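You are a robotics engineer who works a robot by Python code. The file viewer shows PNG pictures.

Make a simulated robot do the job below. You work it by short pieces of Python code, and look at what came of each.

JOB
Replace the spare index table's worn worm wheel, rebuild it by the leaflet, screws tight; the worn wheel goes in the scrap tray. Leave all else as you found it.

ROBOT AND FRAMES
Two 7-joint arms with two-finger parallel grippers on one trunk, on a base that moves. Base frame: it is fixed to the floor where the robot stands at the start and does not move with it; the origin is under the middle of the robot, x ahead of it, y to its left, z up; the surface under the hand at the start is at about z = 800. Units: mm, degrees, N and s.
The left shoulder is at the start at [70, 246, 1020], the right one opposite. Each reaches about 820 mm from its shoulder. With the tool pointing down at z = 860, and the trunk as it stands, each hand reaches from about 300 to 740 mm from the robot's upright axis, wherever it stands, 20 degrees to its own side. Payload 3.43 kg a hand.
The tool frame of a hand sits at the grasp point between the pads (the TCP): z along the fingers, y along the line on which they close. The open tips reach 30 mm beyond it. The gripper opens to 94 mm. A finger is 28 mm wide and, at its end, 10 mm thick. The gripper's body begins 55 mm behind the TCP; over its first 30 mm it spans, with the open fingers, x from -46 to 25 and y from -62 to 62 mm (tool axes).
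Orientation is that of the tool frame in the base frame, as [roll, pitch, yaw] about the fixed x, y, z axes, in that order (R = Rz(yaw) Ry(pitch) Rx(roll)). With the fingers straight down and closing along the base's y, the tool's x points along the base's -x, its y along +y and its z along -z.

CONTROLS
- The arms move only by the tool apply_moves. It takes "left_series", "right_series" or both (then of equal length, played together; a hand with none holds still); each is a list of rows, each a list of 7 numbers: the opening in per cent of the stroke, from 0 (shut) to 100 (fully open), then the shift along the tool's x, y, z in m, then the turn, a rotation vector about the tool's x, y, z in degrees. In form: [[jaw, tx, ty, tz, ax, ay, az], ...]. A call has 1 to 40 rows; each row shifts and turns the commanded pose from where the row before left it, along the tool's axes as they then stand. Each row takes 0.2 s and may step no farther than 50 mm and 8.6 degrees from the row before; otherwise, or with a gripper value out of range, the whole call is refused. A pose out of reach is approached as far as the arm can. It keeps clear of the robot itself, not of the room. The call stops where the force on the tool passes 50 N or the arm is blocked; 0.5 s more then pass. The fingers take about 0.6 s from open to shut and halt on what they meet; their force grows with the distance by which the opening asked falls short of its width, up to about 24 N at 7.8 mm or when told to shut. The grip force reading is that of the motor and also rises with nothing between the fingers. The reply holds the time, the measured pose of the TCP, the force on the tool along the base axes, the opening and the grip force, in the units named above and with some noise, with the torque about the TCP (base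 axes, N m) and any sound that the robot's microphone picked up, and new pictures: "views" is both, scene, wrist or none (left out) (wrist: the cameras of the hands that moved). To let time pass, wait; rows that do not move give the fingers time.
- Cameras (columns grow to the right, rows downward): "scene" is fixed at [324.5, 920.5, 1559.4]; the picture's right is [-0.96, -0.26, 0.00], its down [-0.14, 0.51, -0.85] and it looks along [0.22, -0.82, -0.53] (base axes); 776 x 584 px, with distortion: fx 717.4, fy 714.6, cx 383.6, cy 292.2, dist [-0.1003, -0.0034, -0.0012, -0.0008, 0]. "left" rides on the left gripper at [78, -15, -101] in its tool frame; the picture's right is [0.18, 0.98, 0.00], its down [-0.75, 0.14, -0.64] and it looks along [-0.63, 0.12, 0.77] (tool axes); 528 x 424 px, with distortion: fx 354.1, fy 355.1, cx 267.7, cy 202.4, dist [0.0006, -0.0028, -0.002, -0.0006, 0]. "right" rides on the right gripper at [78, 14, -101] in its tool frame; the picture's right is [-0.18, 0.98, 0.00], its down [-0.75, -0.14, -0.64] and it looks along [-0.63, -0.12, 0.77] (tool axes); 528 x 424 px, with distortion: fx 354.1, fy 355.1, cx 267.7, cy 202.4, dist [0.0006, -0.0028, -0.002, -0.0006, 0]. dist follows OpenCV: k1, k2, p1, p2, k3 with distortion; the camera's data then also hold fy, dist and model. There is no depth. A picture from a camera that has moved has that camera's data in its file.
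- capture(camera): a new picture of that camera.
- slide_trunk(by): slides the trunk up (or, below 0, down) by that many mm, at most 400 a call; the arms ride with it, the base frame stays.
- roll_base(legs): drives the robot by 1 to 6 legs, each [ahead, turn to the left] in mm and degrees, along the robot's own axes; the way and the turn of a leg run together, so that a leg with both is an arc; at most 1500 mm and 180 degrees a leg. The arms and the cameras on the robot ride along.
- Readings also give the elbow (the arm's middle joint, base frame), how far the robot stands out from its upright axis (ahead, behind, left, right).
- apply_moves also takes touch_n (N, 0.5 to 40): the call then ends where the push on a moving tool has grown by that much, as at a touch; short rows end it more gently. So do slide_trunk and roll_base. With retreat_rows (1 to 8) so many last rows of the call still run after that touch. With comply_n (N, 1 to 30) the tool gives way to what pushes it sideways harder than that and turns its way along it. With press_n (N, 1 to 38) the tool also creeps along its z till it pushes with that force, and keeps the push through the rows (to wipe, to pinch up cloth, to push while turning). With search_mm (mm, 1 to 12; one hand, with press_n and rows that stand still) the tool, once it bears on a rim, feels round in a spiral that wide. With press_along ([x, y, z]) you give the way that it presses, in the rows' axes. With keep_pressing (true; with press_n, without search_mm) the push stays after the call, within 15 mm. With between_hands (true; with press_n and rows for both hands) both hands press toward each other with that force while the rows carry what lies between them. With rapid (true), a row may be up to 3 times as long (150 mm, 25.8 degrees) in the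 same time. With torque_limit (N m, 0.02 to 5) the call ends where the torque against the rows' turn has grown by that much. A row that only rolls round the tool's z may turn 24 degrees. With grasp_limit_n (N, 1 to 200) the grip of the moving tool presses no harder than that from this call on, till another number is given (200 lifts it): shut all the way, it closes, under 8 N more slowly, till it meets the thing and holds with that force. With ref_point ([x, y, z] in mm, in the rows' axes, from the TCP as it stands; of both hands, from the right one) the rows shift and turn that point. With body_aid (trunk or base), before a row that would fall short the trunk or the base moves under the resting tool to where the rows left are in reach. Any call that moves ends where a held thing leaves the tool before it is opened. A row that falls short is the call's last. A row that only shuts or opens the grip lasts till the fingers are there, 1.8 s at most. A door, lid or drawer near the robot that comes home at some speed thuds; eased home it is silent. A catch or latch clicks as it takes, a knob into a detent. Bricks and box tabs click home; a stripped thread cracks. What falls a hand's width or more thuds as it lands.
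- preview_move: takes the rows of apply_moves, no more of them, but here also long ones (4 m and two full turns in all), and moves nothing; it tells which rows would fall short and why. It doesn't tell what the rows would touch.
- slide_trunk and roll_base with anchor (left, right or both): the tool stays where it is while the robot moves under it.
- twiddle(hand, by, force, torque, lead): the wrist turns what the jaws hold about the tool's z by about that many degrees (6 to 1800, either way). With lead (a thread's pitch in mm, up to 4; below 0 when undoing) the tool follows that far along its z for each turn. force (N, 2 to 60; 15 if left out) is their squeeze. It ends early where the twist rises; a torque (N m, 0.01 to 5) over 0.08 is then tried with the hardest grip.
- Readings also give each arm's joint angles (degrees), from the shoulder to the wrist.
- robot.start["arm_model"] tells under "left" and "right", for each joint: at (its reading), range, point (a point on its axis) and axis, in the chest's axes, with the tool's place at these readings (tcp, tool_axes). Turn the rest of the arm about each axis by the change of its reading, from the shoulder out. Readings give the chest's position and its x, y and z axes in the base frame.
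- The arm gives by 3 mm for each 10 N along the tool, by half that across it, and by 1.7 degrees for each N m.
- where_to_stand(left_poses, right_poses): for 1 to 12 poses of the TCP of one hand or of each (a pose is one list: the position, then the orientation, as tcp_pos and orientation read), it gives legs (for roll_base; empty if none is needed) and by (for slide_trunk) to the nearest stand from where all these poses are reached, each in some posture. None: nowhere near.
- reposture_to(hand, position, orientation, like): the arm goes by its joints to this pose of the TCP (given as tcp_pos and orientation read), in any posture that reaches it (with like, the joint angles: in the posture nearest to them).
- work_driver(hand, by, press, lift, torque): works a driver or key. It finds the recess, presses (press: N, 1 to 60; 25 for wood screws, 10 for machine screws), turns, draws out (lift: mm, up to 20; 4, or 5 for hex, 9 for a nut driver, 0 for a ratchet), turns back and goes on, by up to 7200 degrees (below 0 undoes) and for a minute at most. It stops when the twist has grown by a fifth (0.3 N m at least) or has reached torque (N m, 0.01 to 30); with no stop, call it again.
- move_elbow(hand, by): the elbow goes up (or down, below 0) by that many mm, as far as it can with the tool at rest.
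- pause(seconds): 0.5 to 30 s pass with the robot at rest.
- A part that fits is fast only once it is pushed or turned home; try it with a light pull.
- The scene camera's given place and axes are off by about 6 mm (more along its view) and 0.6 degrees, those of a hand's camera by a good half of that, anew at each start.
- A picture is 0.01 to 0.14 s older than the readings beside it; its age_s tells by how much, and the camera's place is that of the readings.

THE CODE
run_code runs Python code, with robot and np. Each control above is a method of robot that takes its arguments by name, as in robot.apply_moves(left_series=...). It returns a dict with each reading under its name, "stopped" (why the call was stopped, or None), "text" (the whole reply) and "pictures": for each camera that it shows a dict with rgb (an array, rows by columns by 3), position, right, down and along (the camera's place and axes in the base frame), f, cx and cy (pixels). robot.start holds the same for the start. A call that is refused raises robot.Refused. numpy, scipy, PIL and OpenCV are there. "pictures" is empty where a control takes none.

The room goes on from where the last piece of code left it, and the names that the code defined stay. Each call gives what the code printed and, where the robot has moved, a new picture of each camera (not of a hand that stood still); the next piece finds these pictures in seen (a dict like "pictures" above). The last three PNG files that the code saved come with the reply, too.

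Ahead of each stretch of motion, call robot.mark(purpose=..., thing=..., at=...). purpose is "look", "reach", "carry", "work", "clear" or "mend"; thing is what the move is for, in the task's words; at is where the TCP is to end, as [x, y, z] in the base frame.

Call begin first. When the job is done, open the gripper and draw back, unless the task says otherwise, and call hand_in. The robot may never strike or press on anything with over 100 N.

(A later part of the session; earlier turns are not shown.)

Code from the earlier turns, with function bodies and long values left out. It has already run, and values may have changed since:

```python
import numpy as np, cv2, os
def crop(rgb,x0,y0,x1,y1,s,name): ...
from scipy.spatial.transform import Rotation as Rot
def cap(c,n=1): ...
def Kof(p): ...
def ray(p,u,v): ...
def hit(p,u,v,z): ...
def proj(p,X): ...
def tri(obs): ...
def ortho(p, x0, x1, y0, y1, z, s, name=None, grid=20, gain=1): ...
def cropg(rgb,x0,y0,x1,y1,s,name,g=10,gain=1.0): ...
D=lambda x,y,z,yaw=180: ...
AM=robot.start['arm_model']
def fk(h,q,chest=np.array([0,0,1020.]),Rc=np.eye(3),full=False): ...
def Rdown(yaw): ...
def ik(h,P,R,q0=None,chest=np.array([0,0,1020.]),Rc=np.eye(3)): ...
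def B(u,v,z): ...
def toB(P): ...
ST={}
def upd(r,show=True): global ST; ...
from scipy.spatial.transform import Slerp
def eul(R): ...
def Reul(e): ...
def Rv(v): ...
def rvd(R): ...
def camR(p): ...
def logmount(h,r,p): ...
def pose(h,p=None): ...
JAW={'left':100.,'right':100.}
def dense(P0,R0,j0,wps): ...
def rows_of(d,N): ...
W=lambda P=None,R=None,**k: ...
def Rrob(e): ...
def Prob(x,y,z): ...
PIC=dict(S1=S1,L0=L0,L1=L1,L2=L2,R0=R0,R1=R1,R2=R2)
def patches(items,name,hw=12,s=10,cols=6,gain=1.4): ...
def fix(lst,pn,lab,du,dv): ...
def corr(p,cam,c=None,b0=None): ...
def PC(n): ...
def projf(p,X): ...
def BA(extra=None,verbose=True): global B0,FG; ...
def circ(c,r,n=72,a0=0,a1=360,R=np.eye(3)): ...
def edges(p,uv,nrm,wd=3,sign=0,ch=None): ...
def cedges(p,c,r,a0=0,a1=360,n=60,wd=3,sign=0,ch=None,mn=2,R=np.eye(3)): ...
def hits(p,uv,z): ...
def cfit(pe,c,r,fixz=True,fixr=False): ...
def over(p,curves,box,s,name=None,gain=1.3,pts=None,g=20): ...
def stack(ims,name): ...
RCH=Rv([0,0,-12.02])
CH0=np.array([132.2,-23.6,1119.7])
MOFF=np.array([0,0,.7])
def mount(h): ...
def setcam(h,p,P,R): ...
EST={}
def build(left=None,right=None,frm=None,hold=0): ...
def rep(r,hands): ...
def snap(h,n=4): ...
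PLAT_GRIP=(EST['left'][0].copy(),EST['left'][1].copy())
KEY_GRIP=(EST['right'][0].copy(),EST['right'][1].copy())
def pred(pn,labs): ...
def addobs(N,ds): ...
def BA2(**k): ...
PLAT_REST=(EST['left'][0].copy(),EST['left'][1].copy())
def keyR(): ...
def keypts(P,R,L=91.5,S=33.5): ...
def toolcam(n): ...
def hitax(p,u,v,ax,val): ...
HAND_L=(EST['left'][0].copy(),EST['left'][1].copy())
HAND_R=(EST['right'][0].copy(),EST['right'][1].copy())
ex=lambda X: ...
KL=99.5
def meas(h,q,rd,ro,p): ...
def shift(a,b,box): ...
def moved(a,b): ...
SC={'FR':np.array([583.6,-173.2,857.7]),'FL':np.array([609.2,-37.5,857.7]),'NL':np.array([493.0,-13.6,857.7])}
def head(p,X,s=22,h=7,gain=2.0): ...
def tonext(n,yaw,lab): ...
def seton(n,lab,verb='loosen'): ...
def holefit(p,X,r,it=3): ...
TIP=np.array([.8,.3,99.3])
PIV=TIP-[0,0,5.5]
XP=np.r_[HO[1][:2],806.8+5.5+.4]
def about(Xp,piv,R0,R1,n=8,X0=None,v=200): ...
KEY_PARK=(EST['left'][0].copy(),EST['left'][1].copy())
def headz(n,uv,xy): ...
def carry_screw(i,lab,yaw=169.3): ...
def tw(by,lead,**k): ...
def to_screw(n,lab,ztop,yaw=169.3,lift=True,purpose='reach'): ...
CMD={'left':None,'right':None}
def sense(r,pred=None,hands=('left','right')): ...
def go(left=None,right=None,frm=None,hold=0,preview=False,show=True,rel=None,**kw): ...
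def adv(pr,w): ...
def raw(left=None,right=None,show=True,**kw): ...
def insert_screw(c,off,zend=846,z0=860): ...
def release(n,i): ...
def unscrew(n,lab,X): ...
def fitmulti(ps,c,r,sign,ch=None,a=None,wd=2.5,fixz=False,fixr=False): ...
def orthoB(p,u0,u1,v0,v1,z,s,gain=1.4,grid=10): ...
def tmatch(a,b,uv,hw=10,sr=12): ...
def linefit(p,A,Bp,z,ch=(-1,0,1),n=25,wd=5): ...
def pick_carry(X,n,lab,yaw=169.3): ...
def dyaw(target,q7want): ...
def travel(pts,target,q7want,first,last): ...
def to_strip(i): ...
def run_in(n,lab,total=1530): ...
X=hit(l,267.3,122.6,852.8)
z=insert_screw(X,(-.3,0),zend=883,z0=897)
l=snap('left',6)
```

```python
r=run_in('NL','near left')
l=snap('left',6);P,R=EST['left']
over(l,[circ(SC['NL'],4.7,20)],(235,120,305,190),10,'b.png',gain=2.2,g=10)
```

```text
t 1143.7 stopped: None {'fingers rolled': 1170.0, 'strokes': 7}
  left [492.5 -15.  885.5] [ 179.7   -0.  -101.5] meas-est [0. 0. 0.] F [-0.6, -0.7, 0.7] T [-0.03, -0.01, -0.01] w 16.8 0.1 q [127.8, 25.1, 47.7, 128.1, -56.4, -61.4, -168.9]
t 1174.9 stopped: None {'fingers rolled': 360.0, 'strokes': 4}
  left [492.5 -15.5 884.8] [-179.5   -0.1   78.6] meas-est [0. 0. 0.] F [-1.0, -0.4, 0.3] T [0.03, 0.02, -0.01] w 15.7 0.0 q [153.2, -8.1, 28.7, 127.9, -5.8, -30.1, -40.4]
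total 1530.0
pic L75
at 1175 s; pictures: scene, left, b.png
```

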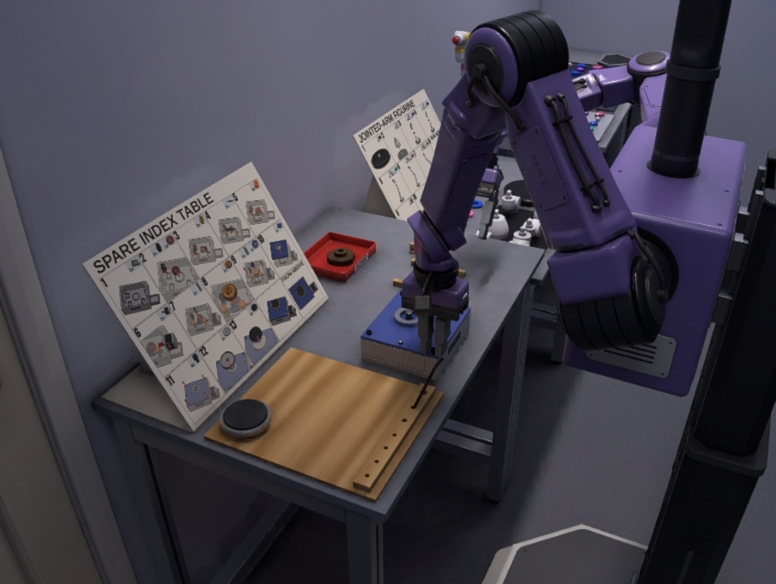

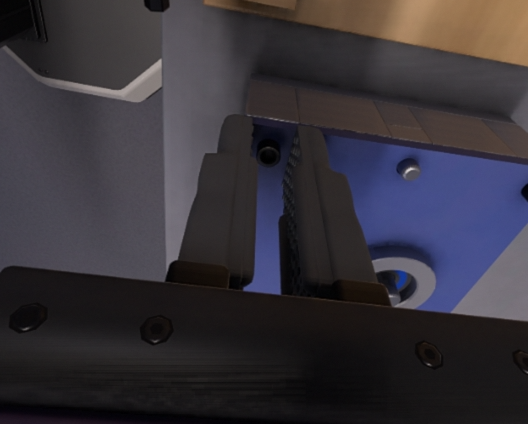

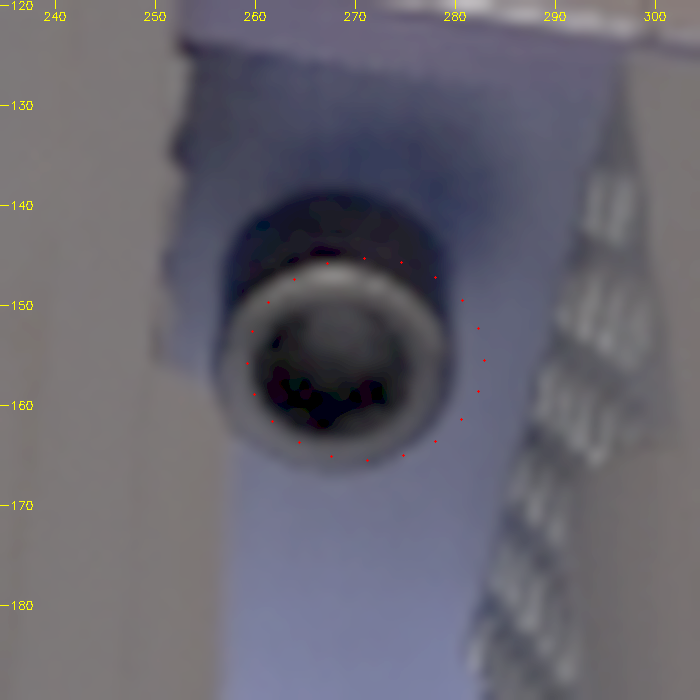

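```python
print(KEY_PARK, TIP, XP if 'XP' in globals() else None, PIV if 'PIV' in globals() else None)
Rk=Rdown(250)@Rv([0,-14.5,0])
Pk=XP-Rk@PIV
print(Pk)
KP=keypts(Pk+8*Rk[:,2],Rk)
ims=[]
for n in ['L69','L70','L71','L72','L73','L74','L75']:
    p=PC(n);uv=projf(p,KP);ins=((uv[:,0]>0)&(uv[:,0]<528)&(uv[:,1]>0)&(uv[:,1]<270)).sum();print(n,ins)
cnt={}
for n in PIC:
    if n[0]=='L' and int(n[1:])>45:
        p=PC(n);uv=projf(p,KP);cnt[n]=int(((uv[:,0]>0)&(uv[:,0]<528)&(uv[:,1]>0)&(uv[:,1]<270)).sum())
print(cnt)
s=snap('scene',6)
a=over(PC('L73'),[KP],(400,60,528,170),5,None,gain=1.8)
b=over(PC('L74'),[KP],(400,60,528,170),5,None,gain=1.8)
stack([a,b],'a.png')
over(s,[KP],(390,335,470,425),9,'b.png',gain=1.8)
```

```text
(array([496.3,  75. , 905.7]), array([[-0.3, -0.9,  0.1],
       [-0.9,  0.3,  0.2],
       [-0.2, -0. , -1. ]])) [ 0.8  0.3 99.3] [502.2  89.1 812.7] [ 0.8  0.3 93.8]
[494.7  67.7 903.7]
L69 0
L70 9
L71 0
L72 0
L73 34
L74 32
L75 2
{'L46': 17, 'L47': 16, 'L48': 2, 'L49': 0, 'L50': 0, 'L51': 0, 'L52': 0, 'L53': 1, 'L54': 1, 'L55': 1, 'L56': 0, 'L57': 0, 'L58': 0, 'L59': 0, 'L60': 0, 'L61': 17, 'L62': 16, 'L63': 0, 'L64': 0, 'L65': 8, 'L66': 0, 'L67': 0, 'L68': 0, 'L69': 0, 'L70': 9, 'L71': 0, 'L72': 0, 'L73': 34, 'L74': 32, 'L75': 2}
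pic S24
at 1175 s; pictures: a.png, b.png
```

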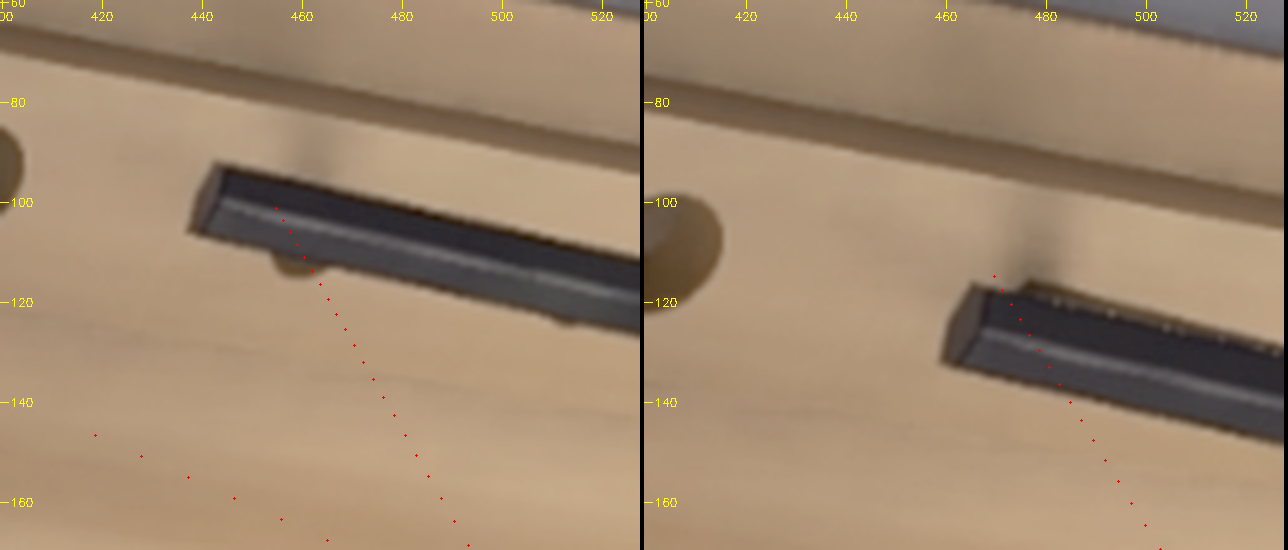

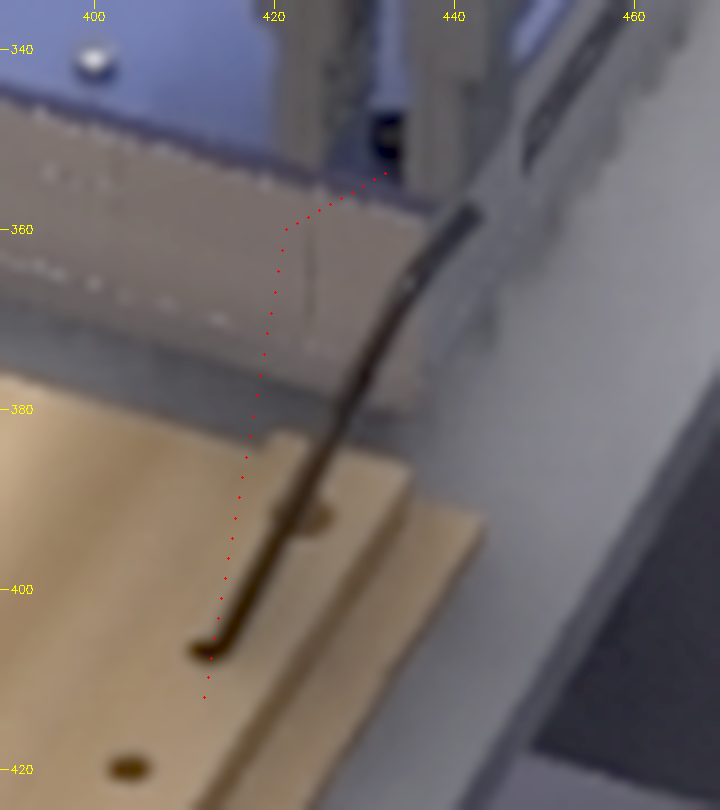

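```python
from scipy.optimize import least_squares
E,res=None,None
p73,p74,p75,s=PC('L73'),PC('L74'),PC('L75'),PC('S24')
def linedist(p,A,Bq,uv):
    a,b=projf(p,np.array([A,Bq]));d=(b-a)/np.linalg.norm(b-a);return np.cross(d,np.array(uv)-a)
def kmodel(x):
    Rk=Rdown(250)@Rv(x[3:6]);T=x[:3];C=T-91.5*Rk[:,2];return Rk,T,C,C+33.5*Rk[:,0]
def resid(x):
    Rk,T,C,E=kmodel(x);o=[]
    o+=list((projf(p73,E)[0]-[441,99.5])/1.5);o.append(linedist(p73,E,C,(528,119))/1.0)
    o+=list((projf(p74,E)[0]-[463,124.5])/1.5);o.append(linedist(p74,E,C,(528,139.5))/1.0)
    o+=list((projf(s,E)[0]-[442.5,357.8])/1.)
    o.append(linedist(s,T,C,(414.2,406))/.7);o.append(linedist(s,T,C,(430,375))/.7)
    M=T-5.5*Rk[:,2];o+=list((M-XP)/[.8,.8,1.])
    return o
f=least_squares(resid,np.r_[502.2,89.1,806.8,0,-14,0]);print(f.x,np.round(f.fun,1))
Rk,T,C,E=kmodel(f.x);print('C',C,'E',E,'lean',np.degrees(np.arccos(-Rk[2,2])),'dir',np.degrees(np.arctan2(-Rk[1,2],-Rk[0,2])),'short dir',np.degrees(np.arctan2(Rk[1,0],Rk[0,0])),eul(Rk))
KP=keypts(C,Rk)
a=over(p73,[KP],(400,60,528,170),5,None,gain=1.8)
b=over(p75,[KP],(100,0,228,110),5,None,gain=1.8)
stack([a,b],'a.png')
over(s,[KP],(390,335,470,425),9,'b.png',gain=1.8)
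stack([over(PC(n),[KP],(0,0,528,270),1,None,gain=1.8,g=100) for n in('L46','L61','L65')],'c.png')
```

```text
[504.3  89.9 807.9  17.  -14.6  -9.2] [-0.8  0.4 -0.6  0.6 -0.1  0.6 -0.4  0.2 -0.3 -0.6  0.2 -0.1  0.3]
C [472.8  75.  892.6] E [467.9  42.7 885.1] lean 22.377148940041483 dir -154.66178251234766 short dir -98.53679598892096 [-161.6   12.9  -98.5]
at 1175 s; pictures: a.png, b.png, c.png
```

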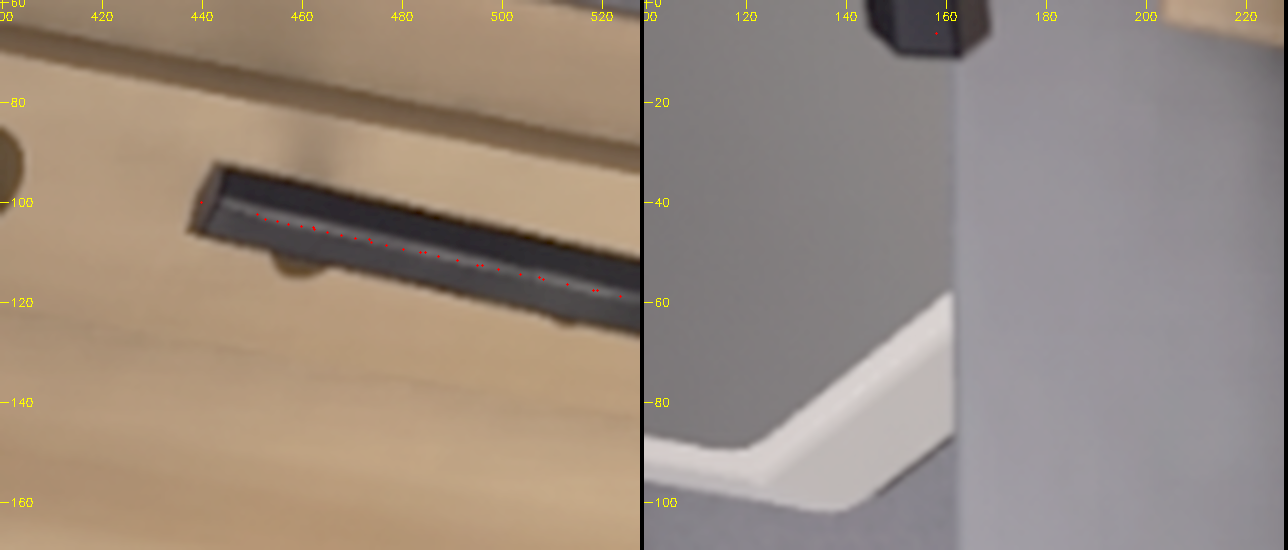

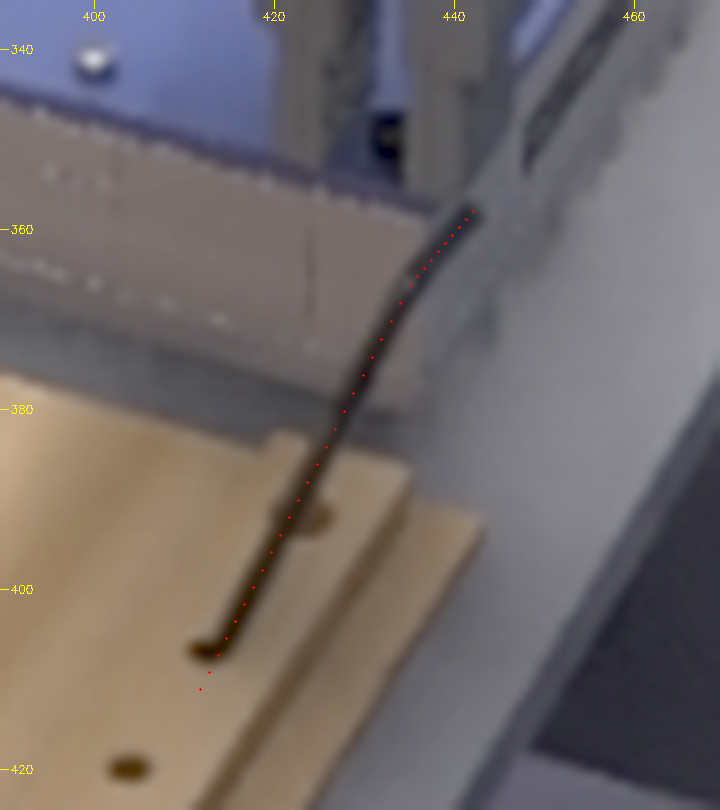

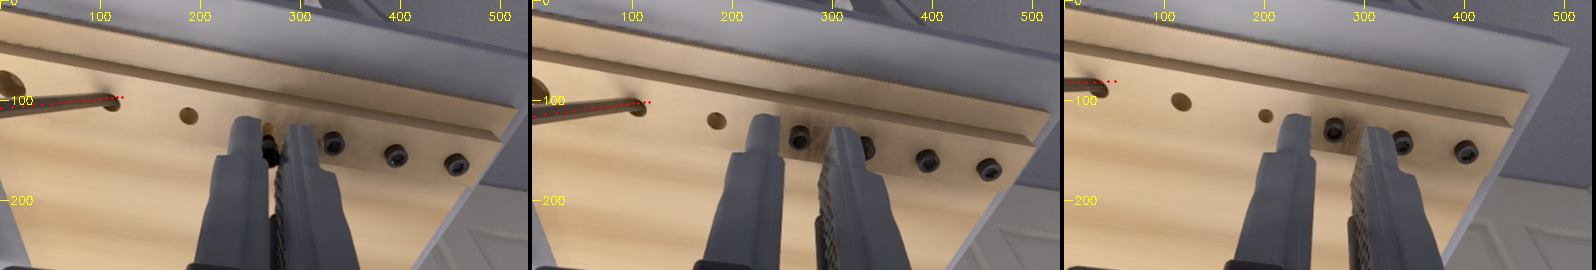

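```python
RK,CK=Rk,C
PG=CK-8*RK[:,2]
P,R=EST['left'];print(ST['left_joint angles'],eul(R),PG)
print(robot.start['arm_model']['left'][6] if isinstance(robot.start['arm_model']['left'],list) else robot.start['arm_model']['left'].keys())
def path_key(back=34):
    P,R=EST['left'];y0=eul(R)[2]
    A=PG-75*RK[:,2];Bk=PG-back*RK[:,2]
    return [W(P+[0,0,22],jaw=22,b=10,v=120),W(P+[-5,5,62],Rdown(y0+30),b=25),W((P+[0,0,80]+A)/2+[0,0,8],Rdown(y0+110)@Rv([0,0,0]),b=25),W(A,RK,b=20),W(Bk,RK,v=80)]
r=go(left=path_key()+[W(PG,RK)],preview=True)
```

```text
[153.2, -8.1, 28.7, 127.9, -5.8, -30.1, -40.4] [-179.5   -0.1   78.6] [470.   73.7 900. ]
dict_keys(['at', 'range', 'point', 'axis', 'slides', 'tcp', 'tool_axes'])
30 rows: left hand would fall short: row 19, 20, 21, 22, 23, 24 (row 19: joint 1, 4 at its end (1 is at the shoulder); short by 4.0 mm and 4.0 degrees; the last pose is in reach with the trunk moved by 100.0 mm; with body_aid the robot looks for a place from which the rows are in reach)
at 1175 s; pictures: scene
```

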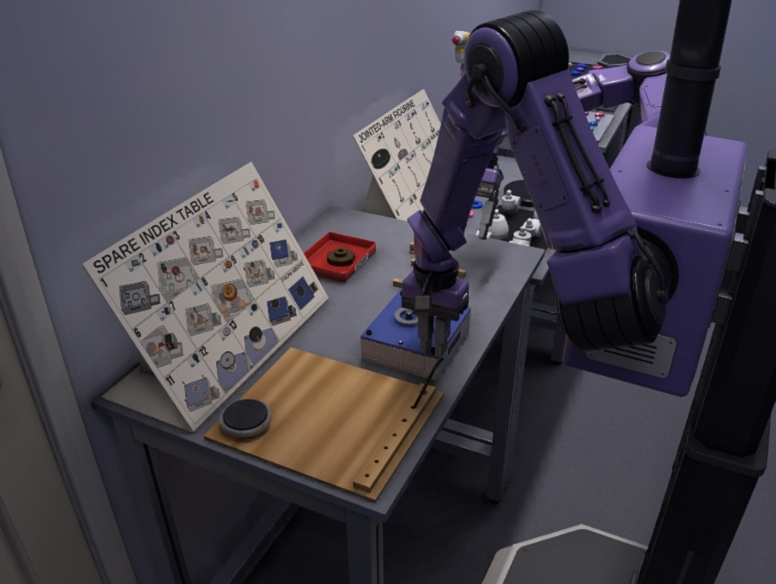

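```python
print(AM['left']['range'])
ch=np.array(ST['chest position']);Rc=np.array(ST['chest axes']).T
for back in(0,20,34,50,75):
    print(back,ik('left',PG-back*RK[:,2],RK,[150,0,10,130,0,-30,120],ch,Rc))
def path_key(back=30):
    P,R=EST['left'];y0=eul(R)[2]
    sl=Slerp([0,1],Rot.from_matrix([Rdown(y0+120),RK]))
    A=PG-42*RK[:,2];Bk=PG-back*RK[:,2]
    return [W(P+[0,0,22],jaw=22,b=10,v=120),W(P+[-2,5,58],Rdown(y0+40),b=25),W([478,25,946],Rdown(y0+120),b=25),W(A+[10,-6,3],sl(.7).as_matrix(),b=10),W(Bk,RK,v=80)]
r=go(left=path_key()+[W(PG,RK)],preview=True)
```

```text
[[-66.0, 170.0], [-23.0, 147.0], [-147.0, 147.0], [2.0, 144.0], [-164.0, 164.0], [-164.0, 164.0], [-172.0, 172.0]]
0 (array([168. , -19.3,  32.3, 142. , -31.5, -23.5, 170. ]), np.float64(27.221477936281698))
20 (array([168. , -11.5,  32.7, 142. , -31.5, -30.9, 170. ]), np.float64(32.236975994008446))
34 (array([168. ,  -6.3,  33.2, 142. , -31.3, -35.9, 170. ]), np.float64(36.23795732779234))
50 (array([168. ,  -0.5,  34. , 142. , -31. , -41.5, 170. ]), np.float64(41.17478324550342))
75 (array([168. ,   7.9,  36. , 142. , -30. , -49.7, 170. ]), np.float64(49.37550914993231))
32 rows: left hand would fall short: row 21, 22, 23, 26, 28, 30 (row 21: joint 1, 4 at its end (1 is at the shoulder); short by 7.0 mm and 6.0 degrees; the last pose is in reach with the trunk moved by 100.0 mm; with body_aid the robot looks for a place from which the rows are in reach)
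at 1175 s; pictures: scene
```

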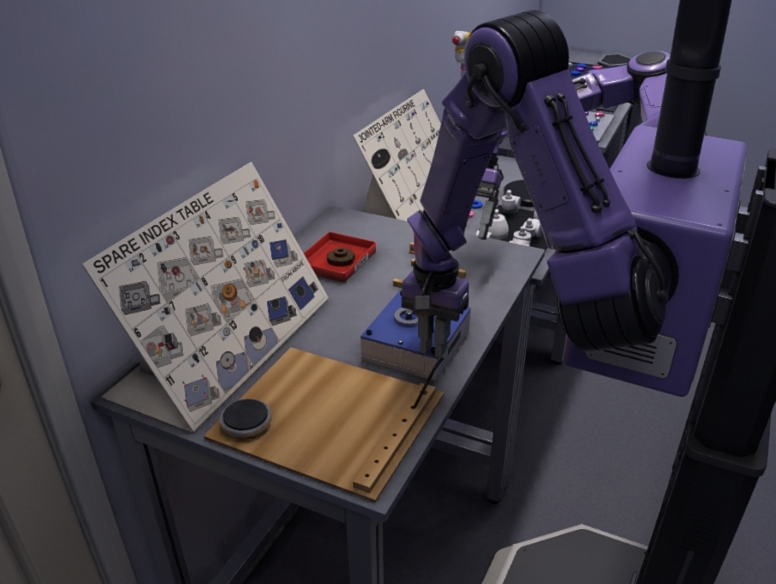

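```python
print(AM['left']['point'],AM['left']['tcp'])
rng=np.random.default_rng(0)
def best(P,R,ch,n=12):
    o=[]
    for i in range(n):
        q0=np.array([150,0,20,130,0,-30,100])+rng.normal(0,[15,15,30,5,30,20,50]);o.append(ik('left',P,R,q0,ch,Rc))
    return min(o,key=lambda x:x[1])
fw=Rc[:,0]
for name,d in [('now',[0,0,0]),('up60',[0,0,60]),('up100',[0,0,100]),('up130',[0,0,130]),('down100',[0,0,-100]),('back50',-50*fw),('back80',-80*fw)]:
    for back in(0,32):
        q,e=best(PG-back*RK[:,2],RK,ch+d);print(name,back,np.round(q),round(e,1))
print(robot.where_to_stand(left_poses=[list(np.r_[PG-b*RK[:,2],eul(RK)]) for b in(0,35)])['text'])
```

```text
[[69.9, 177.1, 0.1], [69.9, 246.4, 0.1], [97.0, 241.3, 82.4], [185.2, 216.5, 265.6], [284.9, 167.7, 263.8], [478.4, 66.8, 199.7], [478.4, 66.7, 144.7]] [478.5, 66.7, 9.7]
now 0 [168. -19.  33. 142. 136.  24. -21.] 27.2
now 32 [168.  -7.  33. 142. -31. -35. 170.] 35.6
up60 0 [145.  -9.  30. 142.  74.  37.  28.] 13.4
up60 32 [160. -21.  34. 142. 112.  23.   6.] 24.0
up100 0 [141. -21.  26. 142.  54.  30.  56.] 0.0
up100 32 [143. -12.  32. 142.  71.  37.  34.] 12.3
up130 0 [132. -21.  23. 138.  47.  35.  59.] 0.0
up130 32 [134. -10.  29. 142.  54.  44.  43.] 0.3
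down100 0 [168.  20.  34. 141. -34. -61. 170.] 48.2
down100 32 [168.  27.  39. 139. -29. -70. 170.] 58.6
back50 0 [168. -21.  26. 141. -35. -15. 164.] 0.0
back50 32 [ 123.   42.   58.  142.  -68.  -98. -143.] 2.3
back80 0 [163. -20.  22. 135. -34. -17. 160.] 0.0
back80 32 [168. -13.  26. 137. -35. -25. 164.] 0.0
legs: [[-75.0, 0.0]]
by: 0.0
at 1175 s; pictures: scene
```

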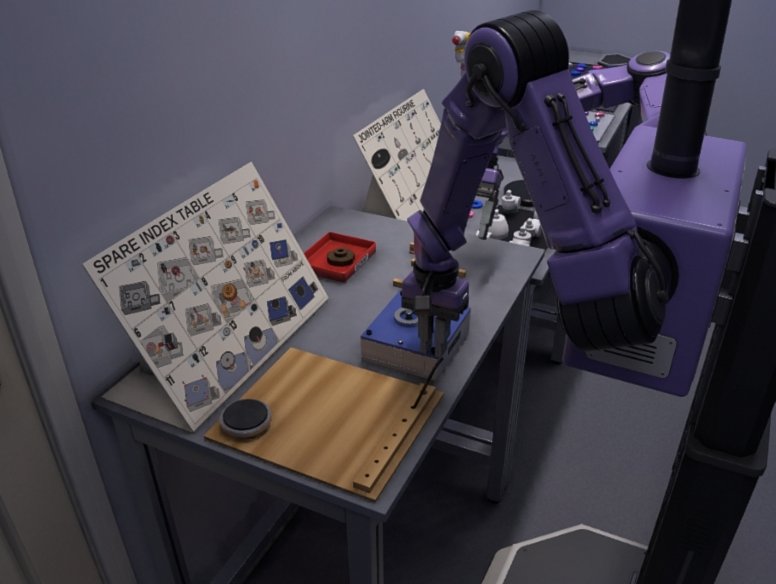

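```python
def bestq(h,P,R,ch,q0,n=5):
    o=[]
    for i in range(n):
        o.append(ik(h,P,R,np.array(q0)+(rng.normal(0,[10,10,20,5,20,15,40]) if i else 0),ch,Rc))
        if o[-1][1]<.1: break
    return min(o,key=lambda x:x[1])
for name,d in [('up135',np.array([0,0,135.])),('back85',-85*fw)]:
    print(name)
    for back in(0,32,45):
        q,e=bestq('left',PG-back*RK[:,2],RK,ch+d,[134,-10,29,140,50,40,50] if name[0]=='u' else [163,-20,22,135,-34,-17,160]);print(' key',back,np.round(q),round(e,1))
    for n in SC:
        q,e=bestq('left',np.r_[SC[n][:2],955],Rdown(240),ch+d,[140,-5,30,110,0,-40,110]);print(' ',n,np.round(q),round(e,1))
    for nm,h,(P,R),q0 in[('handL','left',HAND_L,[140,-5,30,110,0,-40,50]),('handR','right',HAND_R,ST['right_joint angles']),('keyR','right',KEY_GRIP,ST['right_joint angles']),('prest','left',PLAT_REST,[120,0,10,80,0,-50,0]),('pgrip','left',PLAT_GRIP,[140,-5,30,110,0,-40,50])]:
        q,e=bestq(h,P,R,ch+d,q0);print(' ',nm,np.round(q),round(e,1))
```

```text
up135
 key 0 [127. -14.  24. 137.  46.  43.  51.] 0.0
 key 32 [135. -13.  28. 142.  53.  41.  47.] 0.0
 key 45 [128.   1.  33. 142.  52.  57.  30.] 4.2
  FR [122. -21.  30.  81. -10. -49. 135.] 0.0
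  FL [131. -11.  18. 101.  -4. -35. 112.] 0.0
  NL [143. -17.  24. 125.  -2. -18. 112.] 0.0
  NR [133. -21.  40. 105. -25. -36. 153.] 0.0
  handL [122.  23.  41. 119. -17.  -4.  30.] 0.0
  handR [108.  51.  47. 112. -26. -41. -70.] 0.0
  keyR [106.  51.  26.  98. -73. -44. -69.] 0.0
  prest [104.  12.   1.  71.   3. -38.   6.] 0.0
  pgrip [121. -21.  22.  96. -14. -28.  57.] 0.0
back85
 key 0 [162. -20.  21. 135. -34. -17. 160.] 0.0
 key 32 [168. -14.  25. 136. -31. -25. 160.] 0.0
 key 45 [168.  -8.  27. 137. -38. -31. 168.] 0.0
  FR [126. -20.  27.  59.  10. -77. 131.] 0.0
  FL [136.  -5.  21.  82.   4. -65. 116.] 0.0
  NL [154.  -4.  25. 111.   3. -50. 117.] 0.0
  NR [147. -19.  35.  92.   9. -59. 132.] 0.0
  handL [134.  22.  44. 103.   3. -32.  36.] 0.0
  handR [119.  44.  53.  96.  -7. -63. -60.] 0.0
  keyR [119.  49.  32.  91. -50. -66. -76.] 0.0
  prest [110.  11.   4.  54.   9. -66.  15.] 0.0
  pgrip [131. -13.  25.  85.  -0. -55.  53.] 0.0
at 1175 s; pictures: none, as the robot has not moved
```

```python
P,R=EST['left']
robot.mark(purpose='clear',thing='near left screw',at=list(P+[0,0,62]))
r=go(left=[W(P+[0,0,22],jaw=22,b=10,v=120),W(P+[0,0,62],Rdown(eul(R)[2]+25))],views='none')
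robot.mark(purpose='reach',thing='hex key (step back to give the elbow room)',at=list(PG))
r=robot.roll_base(legs=[[-100,0]]);print(r['text'])
CMD['left']=CMD['right']=None
sense(r);rep(r,['left','right'])
```

```text
t 1176.7 stopped: None {}
  left [492.3 -15.6 947.3] [-179.9    0.1  103.4] meas-est [-0.1 -0.   0.2] F [0.6, -0.5, 0.2] T [0.02, 0.0, 0.01] w 20.6 0.0 q [165.7, -6.4, 29.6, 129.0, 8.2, -41.1, -21.9]
time_s: 1178.6
left_tcp_pos: [393.9, 4.9, 946.9]
left_orientation: [-179.9, 0.2, 103.2]
left_ft_force: [0.0, -0.2, -0.1]
left_torque: [-0.01, 0.01, 0.0]
left_grip_width: 20.6
left_grip_force: 0.0
left_joint angles: [165.6, -6.4, 29.6, 129.0, 8.1, -41.1, -21.9]
left_elbow: [237.6, 156.7, 1391.0]
right_tcp_pos: [403.2, -333.4, 928.7]
right_orientation: [-180.0, 35.0, -101.3]
right_ft_force: [0.1, 0.4, -0.6]
right_torque: [0.01, 0.05, -0.02]
right_grip_width: 74.7
right_grip_force: 0.0
right_joint angles: [139.4, 72.8, 29.1, 116.7, -31.3, -66.1, -52.4]
right_elbow: [76.7, -541.0, 1180.5]
trunk travel left (down, up): [-702.0, 138.0]
robot x, y, heading: [33.3, -5.1, -12.1]
stands out: [492.0, 272.0, 309.0, 594.0]
chest position: [33.6, -2.9, 1122.6]
chest axes: [[0.9781, -0.2082, -0.0008], [0.2082, 0.9781, 0.0003], [0.0007, -0.0004, 1.0]]
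t 1178.6 stopped: None {}
  left [452.6  -7.4 946.9] [-179.8    0.1  103.2] meas-est [0. 0. 0.] F [0.0, -0.2, -0.1] T [-0.01, 0.01, 0.0] w 20.6 0.0 q [165.6, -6.4, 29.6, 129.0, 8.1, -41.1, -21.9]
  right [ 462.6 -346.2  929.6] [ 180.    35.  -101.2] meas-est [0. 0. 0.] F [0.1, 0.4, -0.6] T [0.01, 0.05, -0.02] w 74.7 0.0 q [139.4, 72.8, 29.1, 116.7, -31.3, -66.1, -52.4]
at 1179 s; pictures: scene, right, left
```

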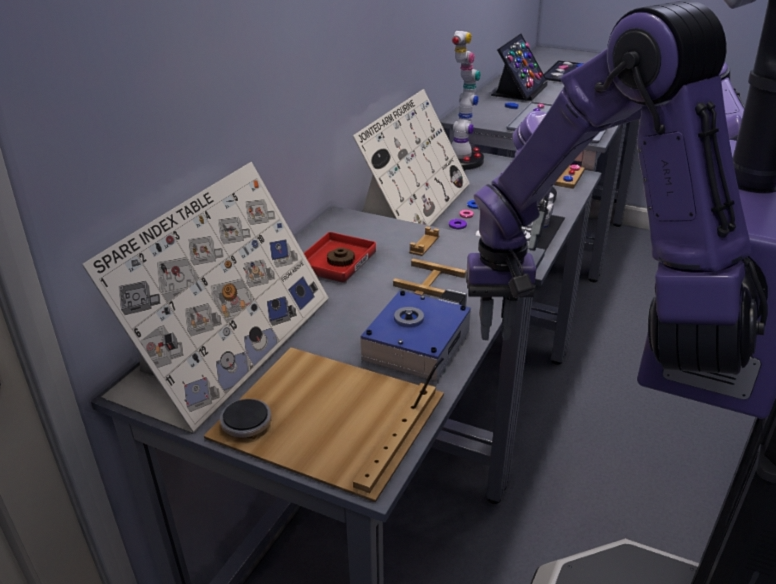

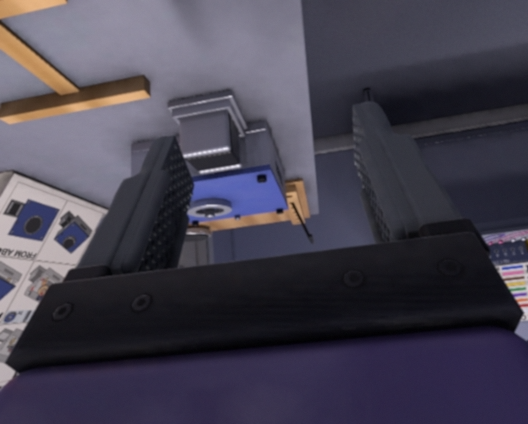

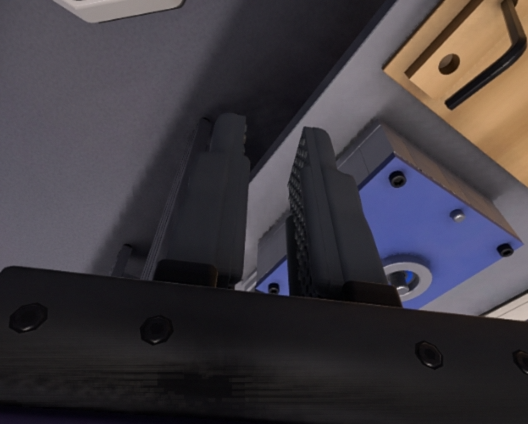

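```python
rb=r
print(CH0,RCH.round(4).tolist(),MOFF)
c=robot.capture(camera='left');print([k for k in c])
D={};
for h in('left','right'):
    Ps=[];Rs=[]
    for i in range(12):
        c=robot.capture(camera=h);Pc,Rcm=pose(h,c['pictures'][h]);Ps.append(Pc+MOFF);Rs.append(Rcm)
    Pf,Rf=fk(h,rb[h+'_joint angles'],CH0,RCH)
    D[h]=(np.mean(Ps,0),Rot.from_matrix(Rs).mean().as_matrix(),Pf,Rf)
    print(h,np.round(np.mean(Ps,0)-Pf,2).tolist(),np.round(np.std(Ps,0),2).tolist(),np.round(rvd(D[h][1]@Rf.T),2).tolist(),np.round(np.array(rb[h+'_tcp_pos'])-Pf,2).tolist())
```

```text
[ 132.2  -23.6 1119.7] [[0.9781, 0.2083, 0.0], [-0.2083, 0.9781, -0.0], [-0.0, 0.0, 1.0]] [0.  0.  0.7]
['stopped', 'text', 'taken', 'pictures']
left [-98.95, 19.79, 1.73] [0.0, 0.0, 0.0] [-0.0, 0.1, -0.03] [-98.14, 20.26, 1.88]
right [-96.91, 19.34, 2.59] [0.0, 0.0, 0.0] [-0.04, 0.04, 0.04] [-98.53, 20.8, 1.06]
at 1179 s; pictures: none, as the robot has not moved
```

```python
CH0=CH0+np.array([-98.1,20.1,0]);sense(rb);rep(rb,['left','right']);CMD['left']=CMD['right']=None
l=snap('left',8);KP=keypts(CK,RK)
a=over(l,[KP]+[circ(SC[n],4.7,20) for n in SC],(370,0,528,270),4,'a.png',gain=1.8)
rr=snap('right',8)
b=over(rr,[KP]+[circ(SC[n],4.7,12) for n in SC],(230,160,330,260),8,'b.png',gain=1.8)
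```

```text
t 1178.6 stopped: None {}
  left [393.8   4.7 946.9] [-179.8    0.1  103.2] meas-est [0. 0. 0.] F [0.0, -0.2, -0.1] T [-0.01, 0.01, 0.0] w 20.6 0.0 q [165.6, -6.4, 29.6, 129.0, 8.1, -41.1, -21.9]
  right [ 403.8 -334.1  929.6] [ 180.    35.  -101.2] meas-est [0. 0. 0.] F [0.1, 0.4, -0.6] T [0.01, 0.05, -0.02] w 74.7 0.0 q [139.4, 72.8, 29.1, 116.7, -31.3, -66.1, -52.4]
pic L76
pic R39
at 1179 s; pictures: a.png, b.png
```

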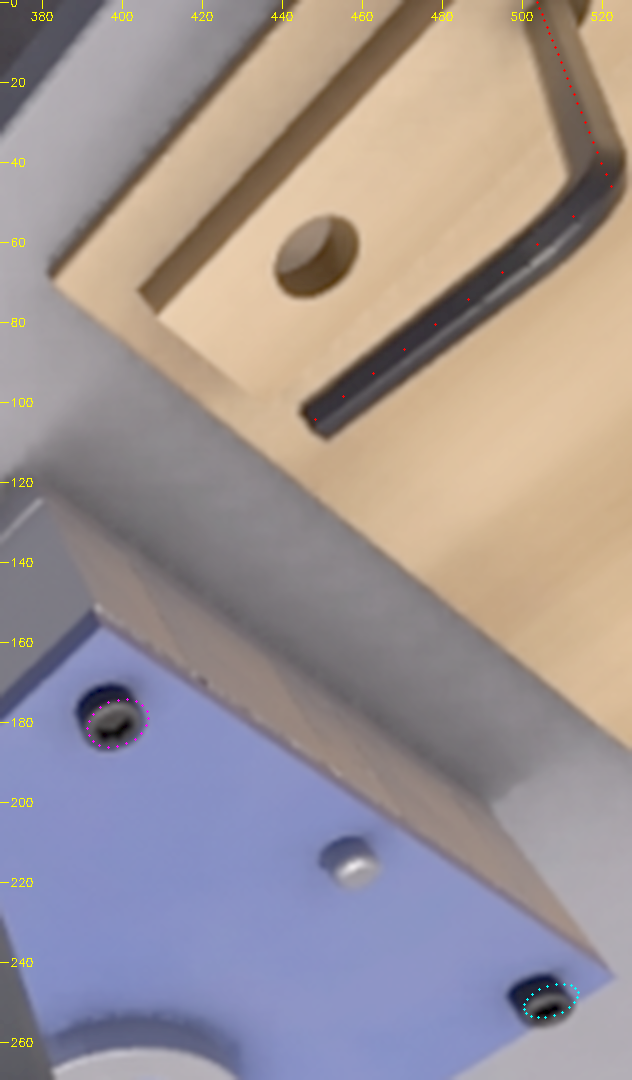

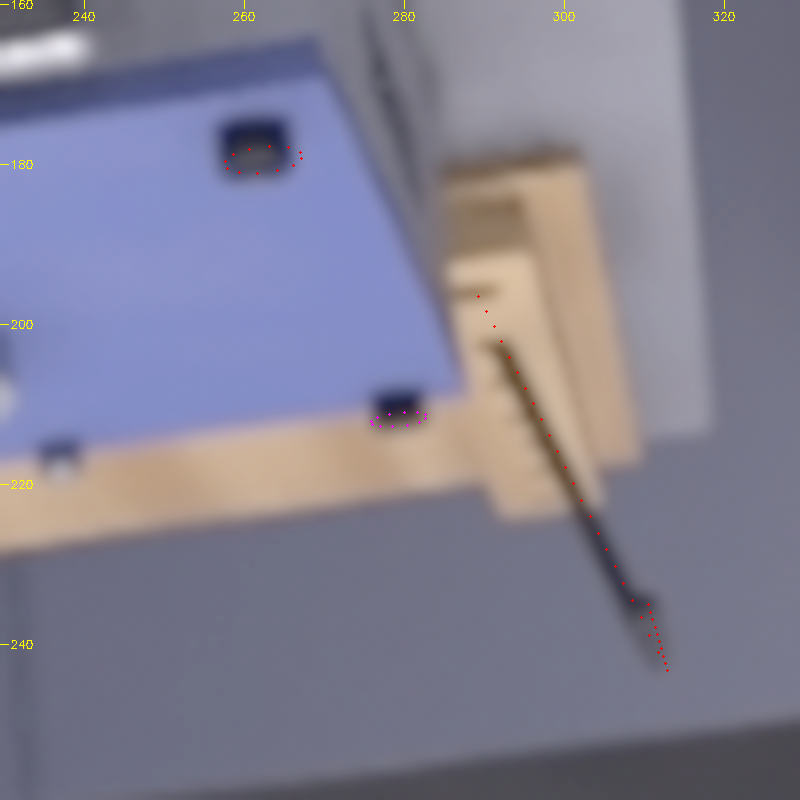

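```python
P,R=EST['left'];y0=eul(R)[2]
sl=Slerp([0,1],Rot.from_matrix([R,RK]))
A=PG-46*RK[:,2];Bk=PG-26*RK[:,2]
ws=[W(P+(A-P)*.5+[0,0,8],sl(.55).as_matrix(),jaw=22,b=25),W(A,RK,b=10),W(Bk,RK,v=70)]
print(rvd(RK@R.T))
r=go(left=ws+[W(PG,RK)],preview=True)
if 'short' not in r['text']:
    robot.mark(purpose='reach',thing='hex key',at=list(PG))
    r=go(left=ws,views='none');l=snap('left',8)
    over(l,[KP],(200,40,340,240),5,'a.png',gain=1.9,g=10)
```

```text
[-24.5 -18.6 153.6]
25 rows: every row is in reach
t 1183.9 stopped: None {}
  left [460.9  69.6 924.7] [-161.7   13.1  -98.4] meas-est [-0.   0.   0.1] F [0.0, 0.8, -0.4] T [0.03, -0.04, 0.01] w 20.6 0.0 q [166.1, -17.8, 22.0, 133.0, -23.4, -22.8, 151.2]
pic L77
at 1184 s; pictures: scene, left, a.png
```

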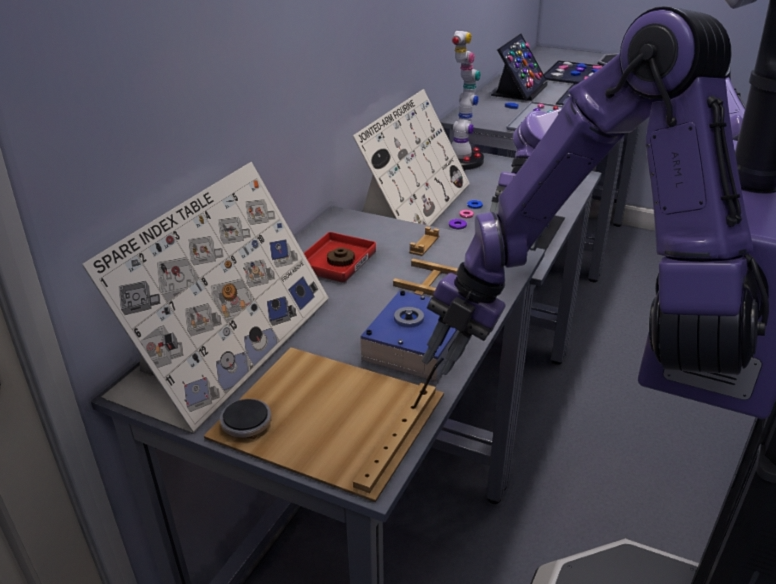

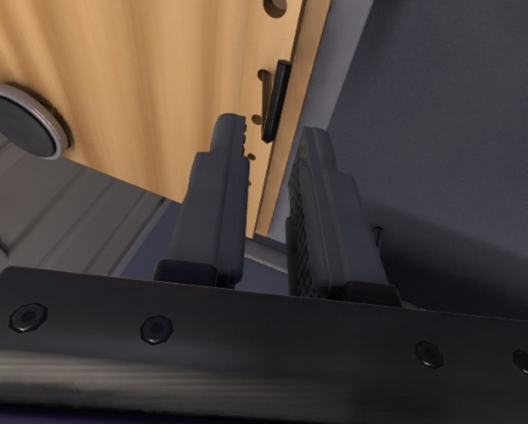

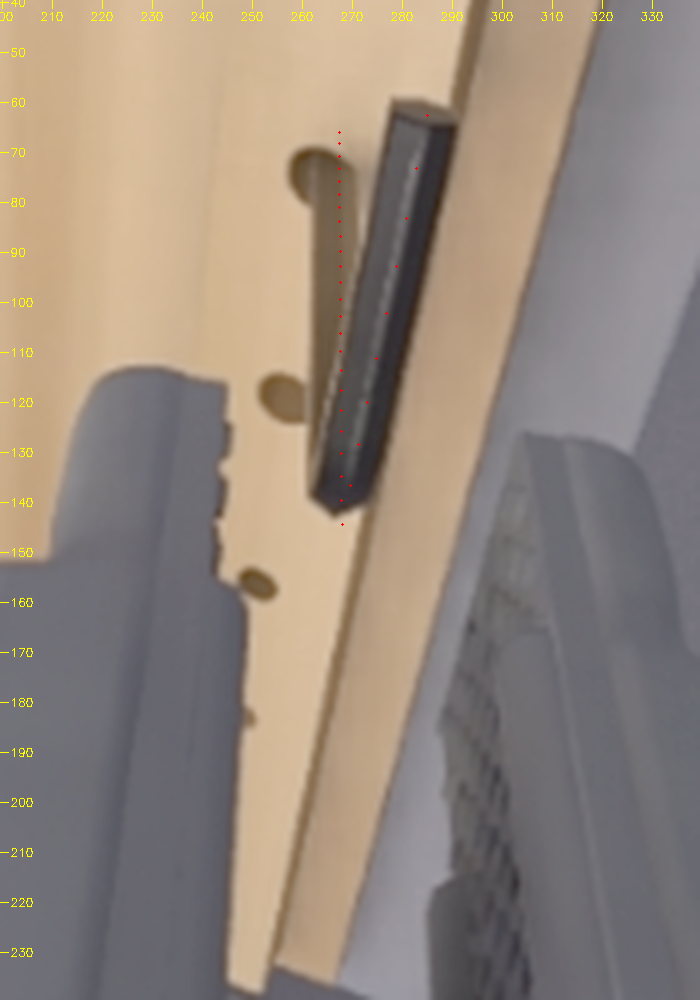

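```python
P,R=EST['left']
PG2=PG+0.3*RK[:,0]
robot.mark(purpose='reach',thing='hex key',at=list(PG2))
go(left=[W(PG2,RK,v=60)],views='none')
r=raw(left=[[0,0,0,0,0,0,0]]*2,views='none',grasp_limit_n=200)
l=snap('left',8);P,R=EST['left']
over(l,[keypts(P+8*R[:,2],R)],(200,40,340,240),5,'a.png',gain=1.9,g=10)
```

```text
t 1185.5 stopped: None {}
  left [469.8  73.6 900. ] [-161.6   12.8  -98.8] meas-est [-0.1  0.1  0.1] F [-0.9, 0.1, -0.2] T [-0.01, -0.05, 0.03] w 20.6 0.0 q [159.3, -15.9, 20.1, 131.8, -41.2, -20.3, 165.0]
t 1186.5 stopped: None {}
  left [470.   73.6 900.1] [-161.6   12.7  -98.6] meas-est [0.2 0.1 0.1] F [-0.7, -0.1, -0.1] T [-0.01, -0.02, -0.02] w 4.3 23.9 q [159.2, -16.0, 20.1, 131.6, -40.7, -20.6, 165.3]
pic L78
at 1187 s; pictures: scene, left, a.png
```

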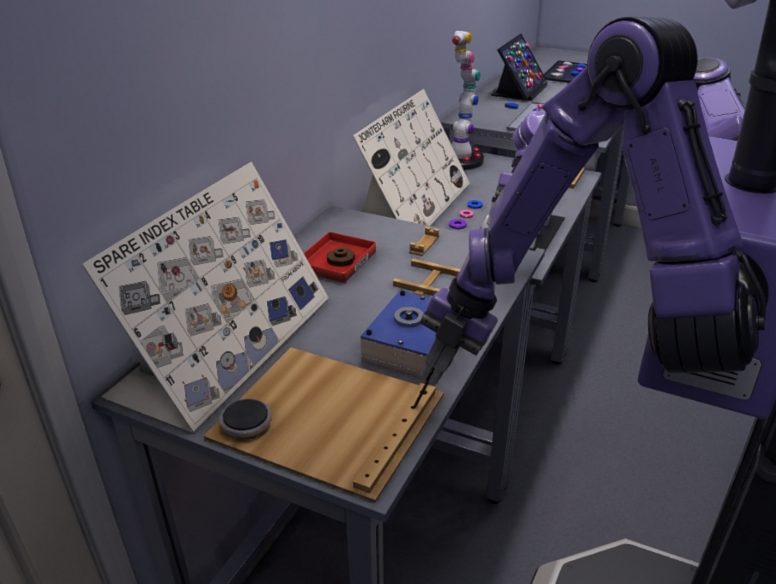

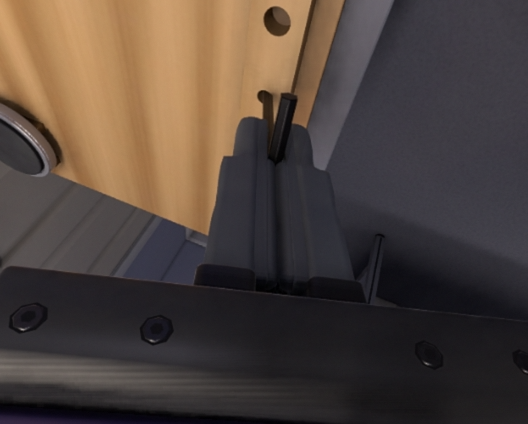

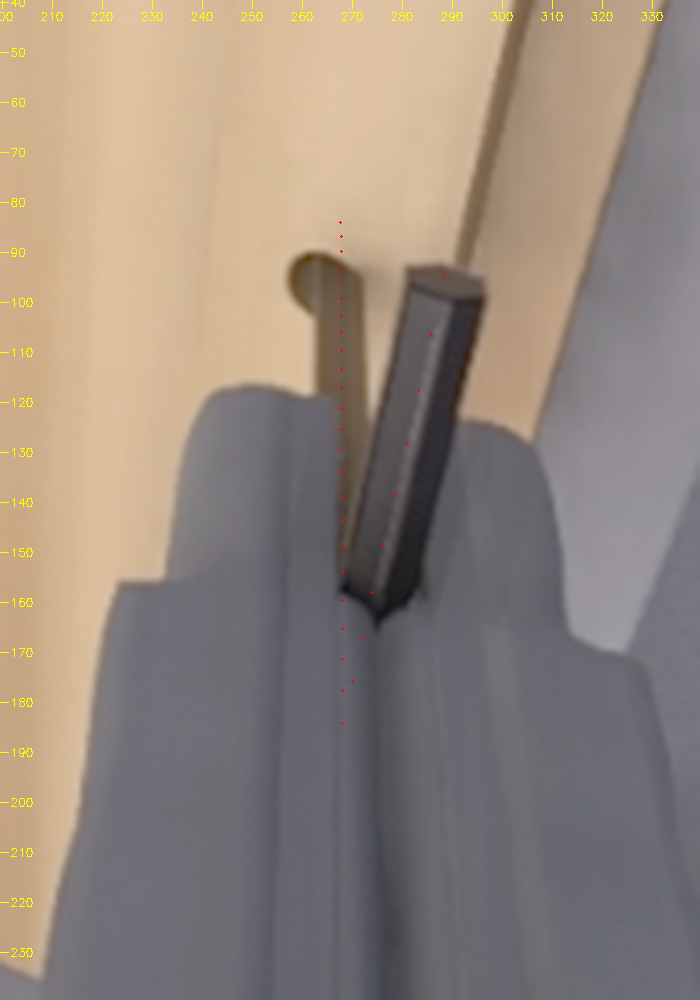

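```python
P,R=EST['left'];R2_=Rdown(250);n='NL'
sl=Slerp([0,1],Rot.from_matrix([R,R2_]))
T0=P+R@TIP
def tipw(T,Rr,**k): return W(np.array(T)-Rr@TIP,Rr,**k)
robot.mark(purpose='carry',thing='hex key to the near left screw',at=list(SC[n]+[0,0,KL+18]))
ws=[W(P-18*R[:,2],R,v=50,b=6),tipw(T0+[-6,-8,50],sl(.6).as_matrix(),b=20),tipw([495,45,885],R2_,b=20),tipw(SC[n]+[0,0,27],R2_,b=8),tipw(SC[n]+[0,0,19],R2_,v=80)]
r=go(left=ws,preview=True)
if 'short' not in r['text']:
    r=go(left=ws,views='none')
    l=snap('left',8);P,R=EST['left']
    over(l,[circ(SC[n],4.7,20),[P+R@TIP]],(240,50,305,110),12,'b.png',gain=1.9,g=10);print('screw px',projf(l,SC[n]),'tip px',projf(l,P+R@TIP))
```

```text
9 rows: every row is in reach
t 1188.9 stopped: None {}
  left [493.7 -14.6 977.5] [-180.    -0.1 -109.9] meas-est [-0.1 -0.   0.1] F [-0.1, -0.2, -0.3] T [-0.01, 0.02, 0.01] w 4.3 24.5 q [147.1, 9.5, 34.0, 107.7, -15.2, -61.4, 145.1]
pic L79
screw px [[267.6  69.3]] tip px [[268.5  82.8]]
at 1189 s; pictures: scene, left, b.png
```

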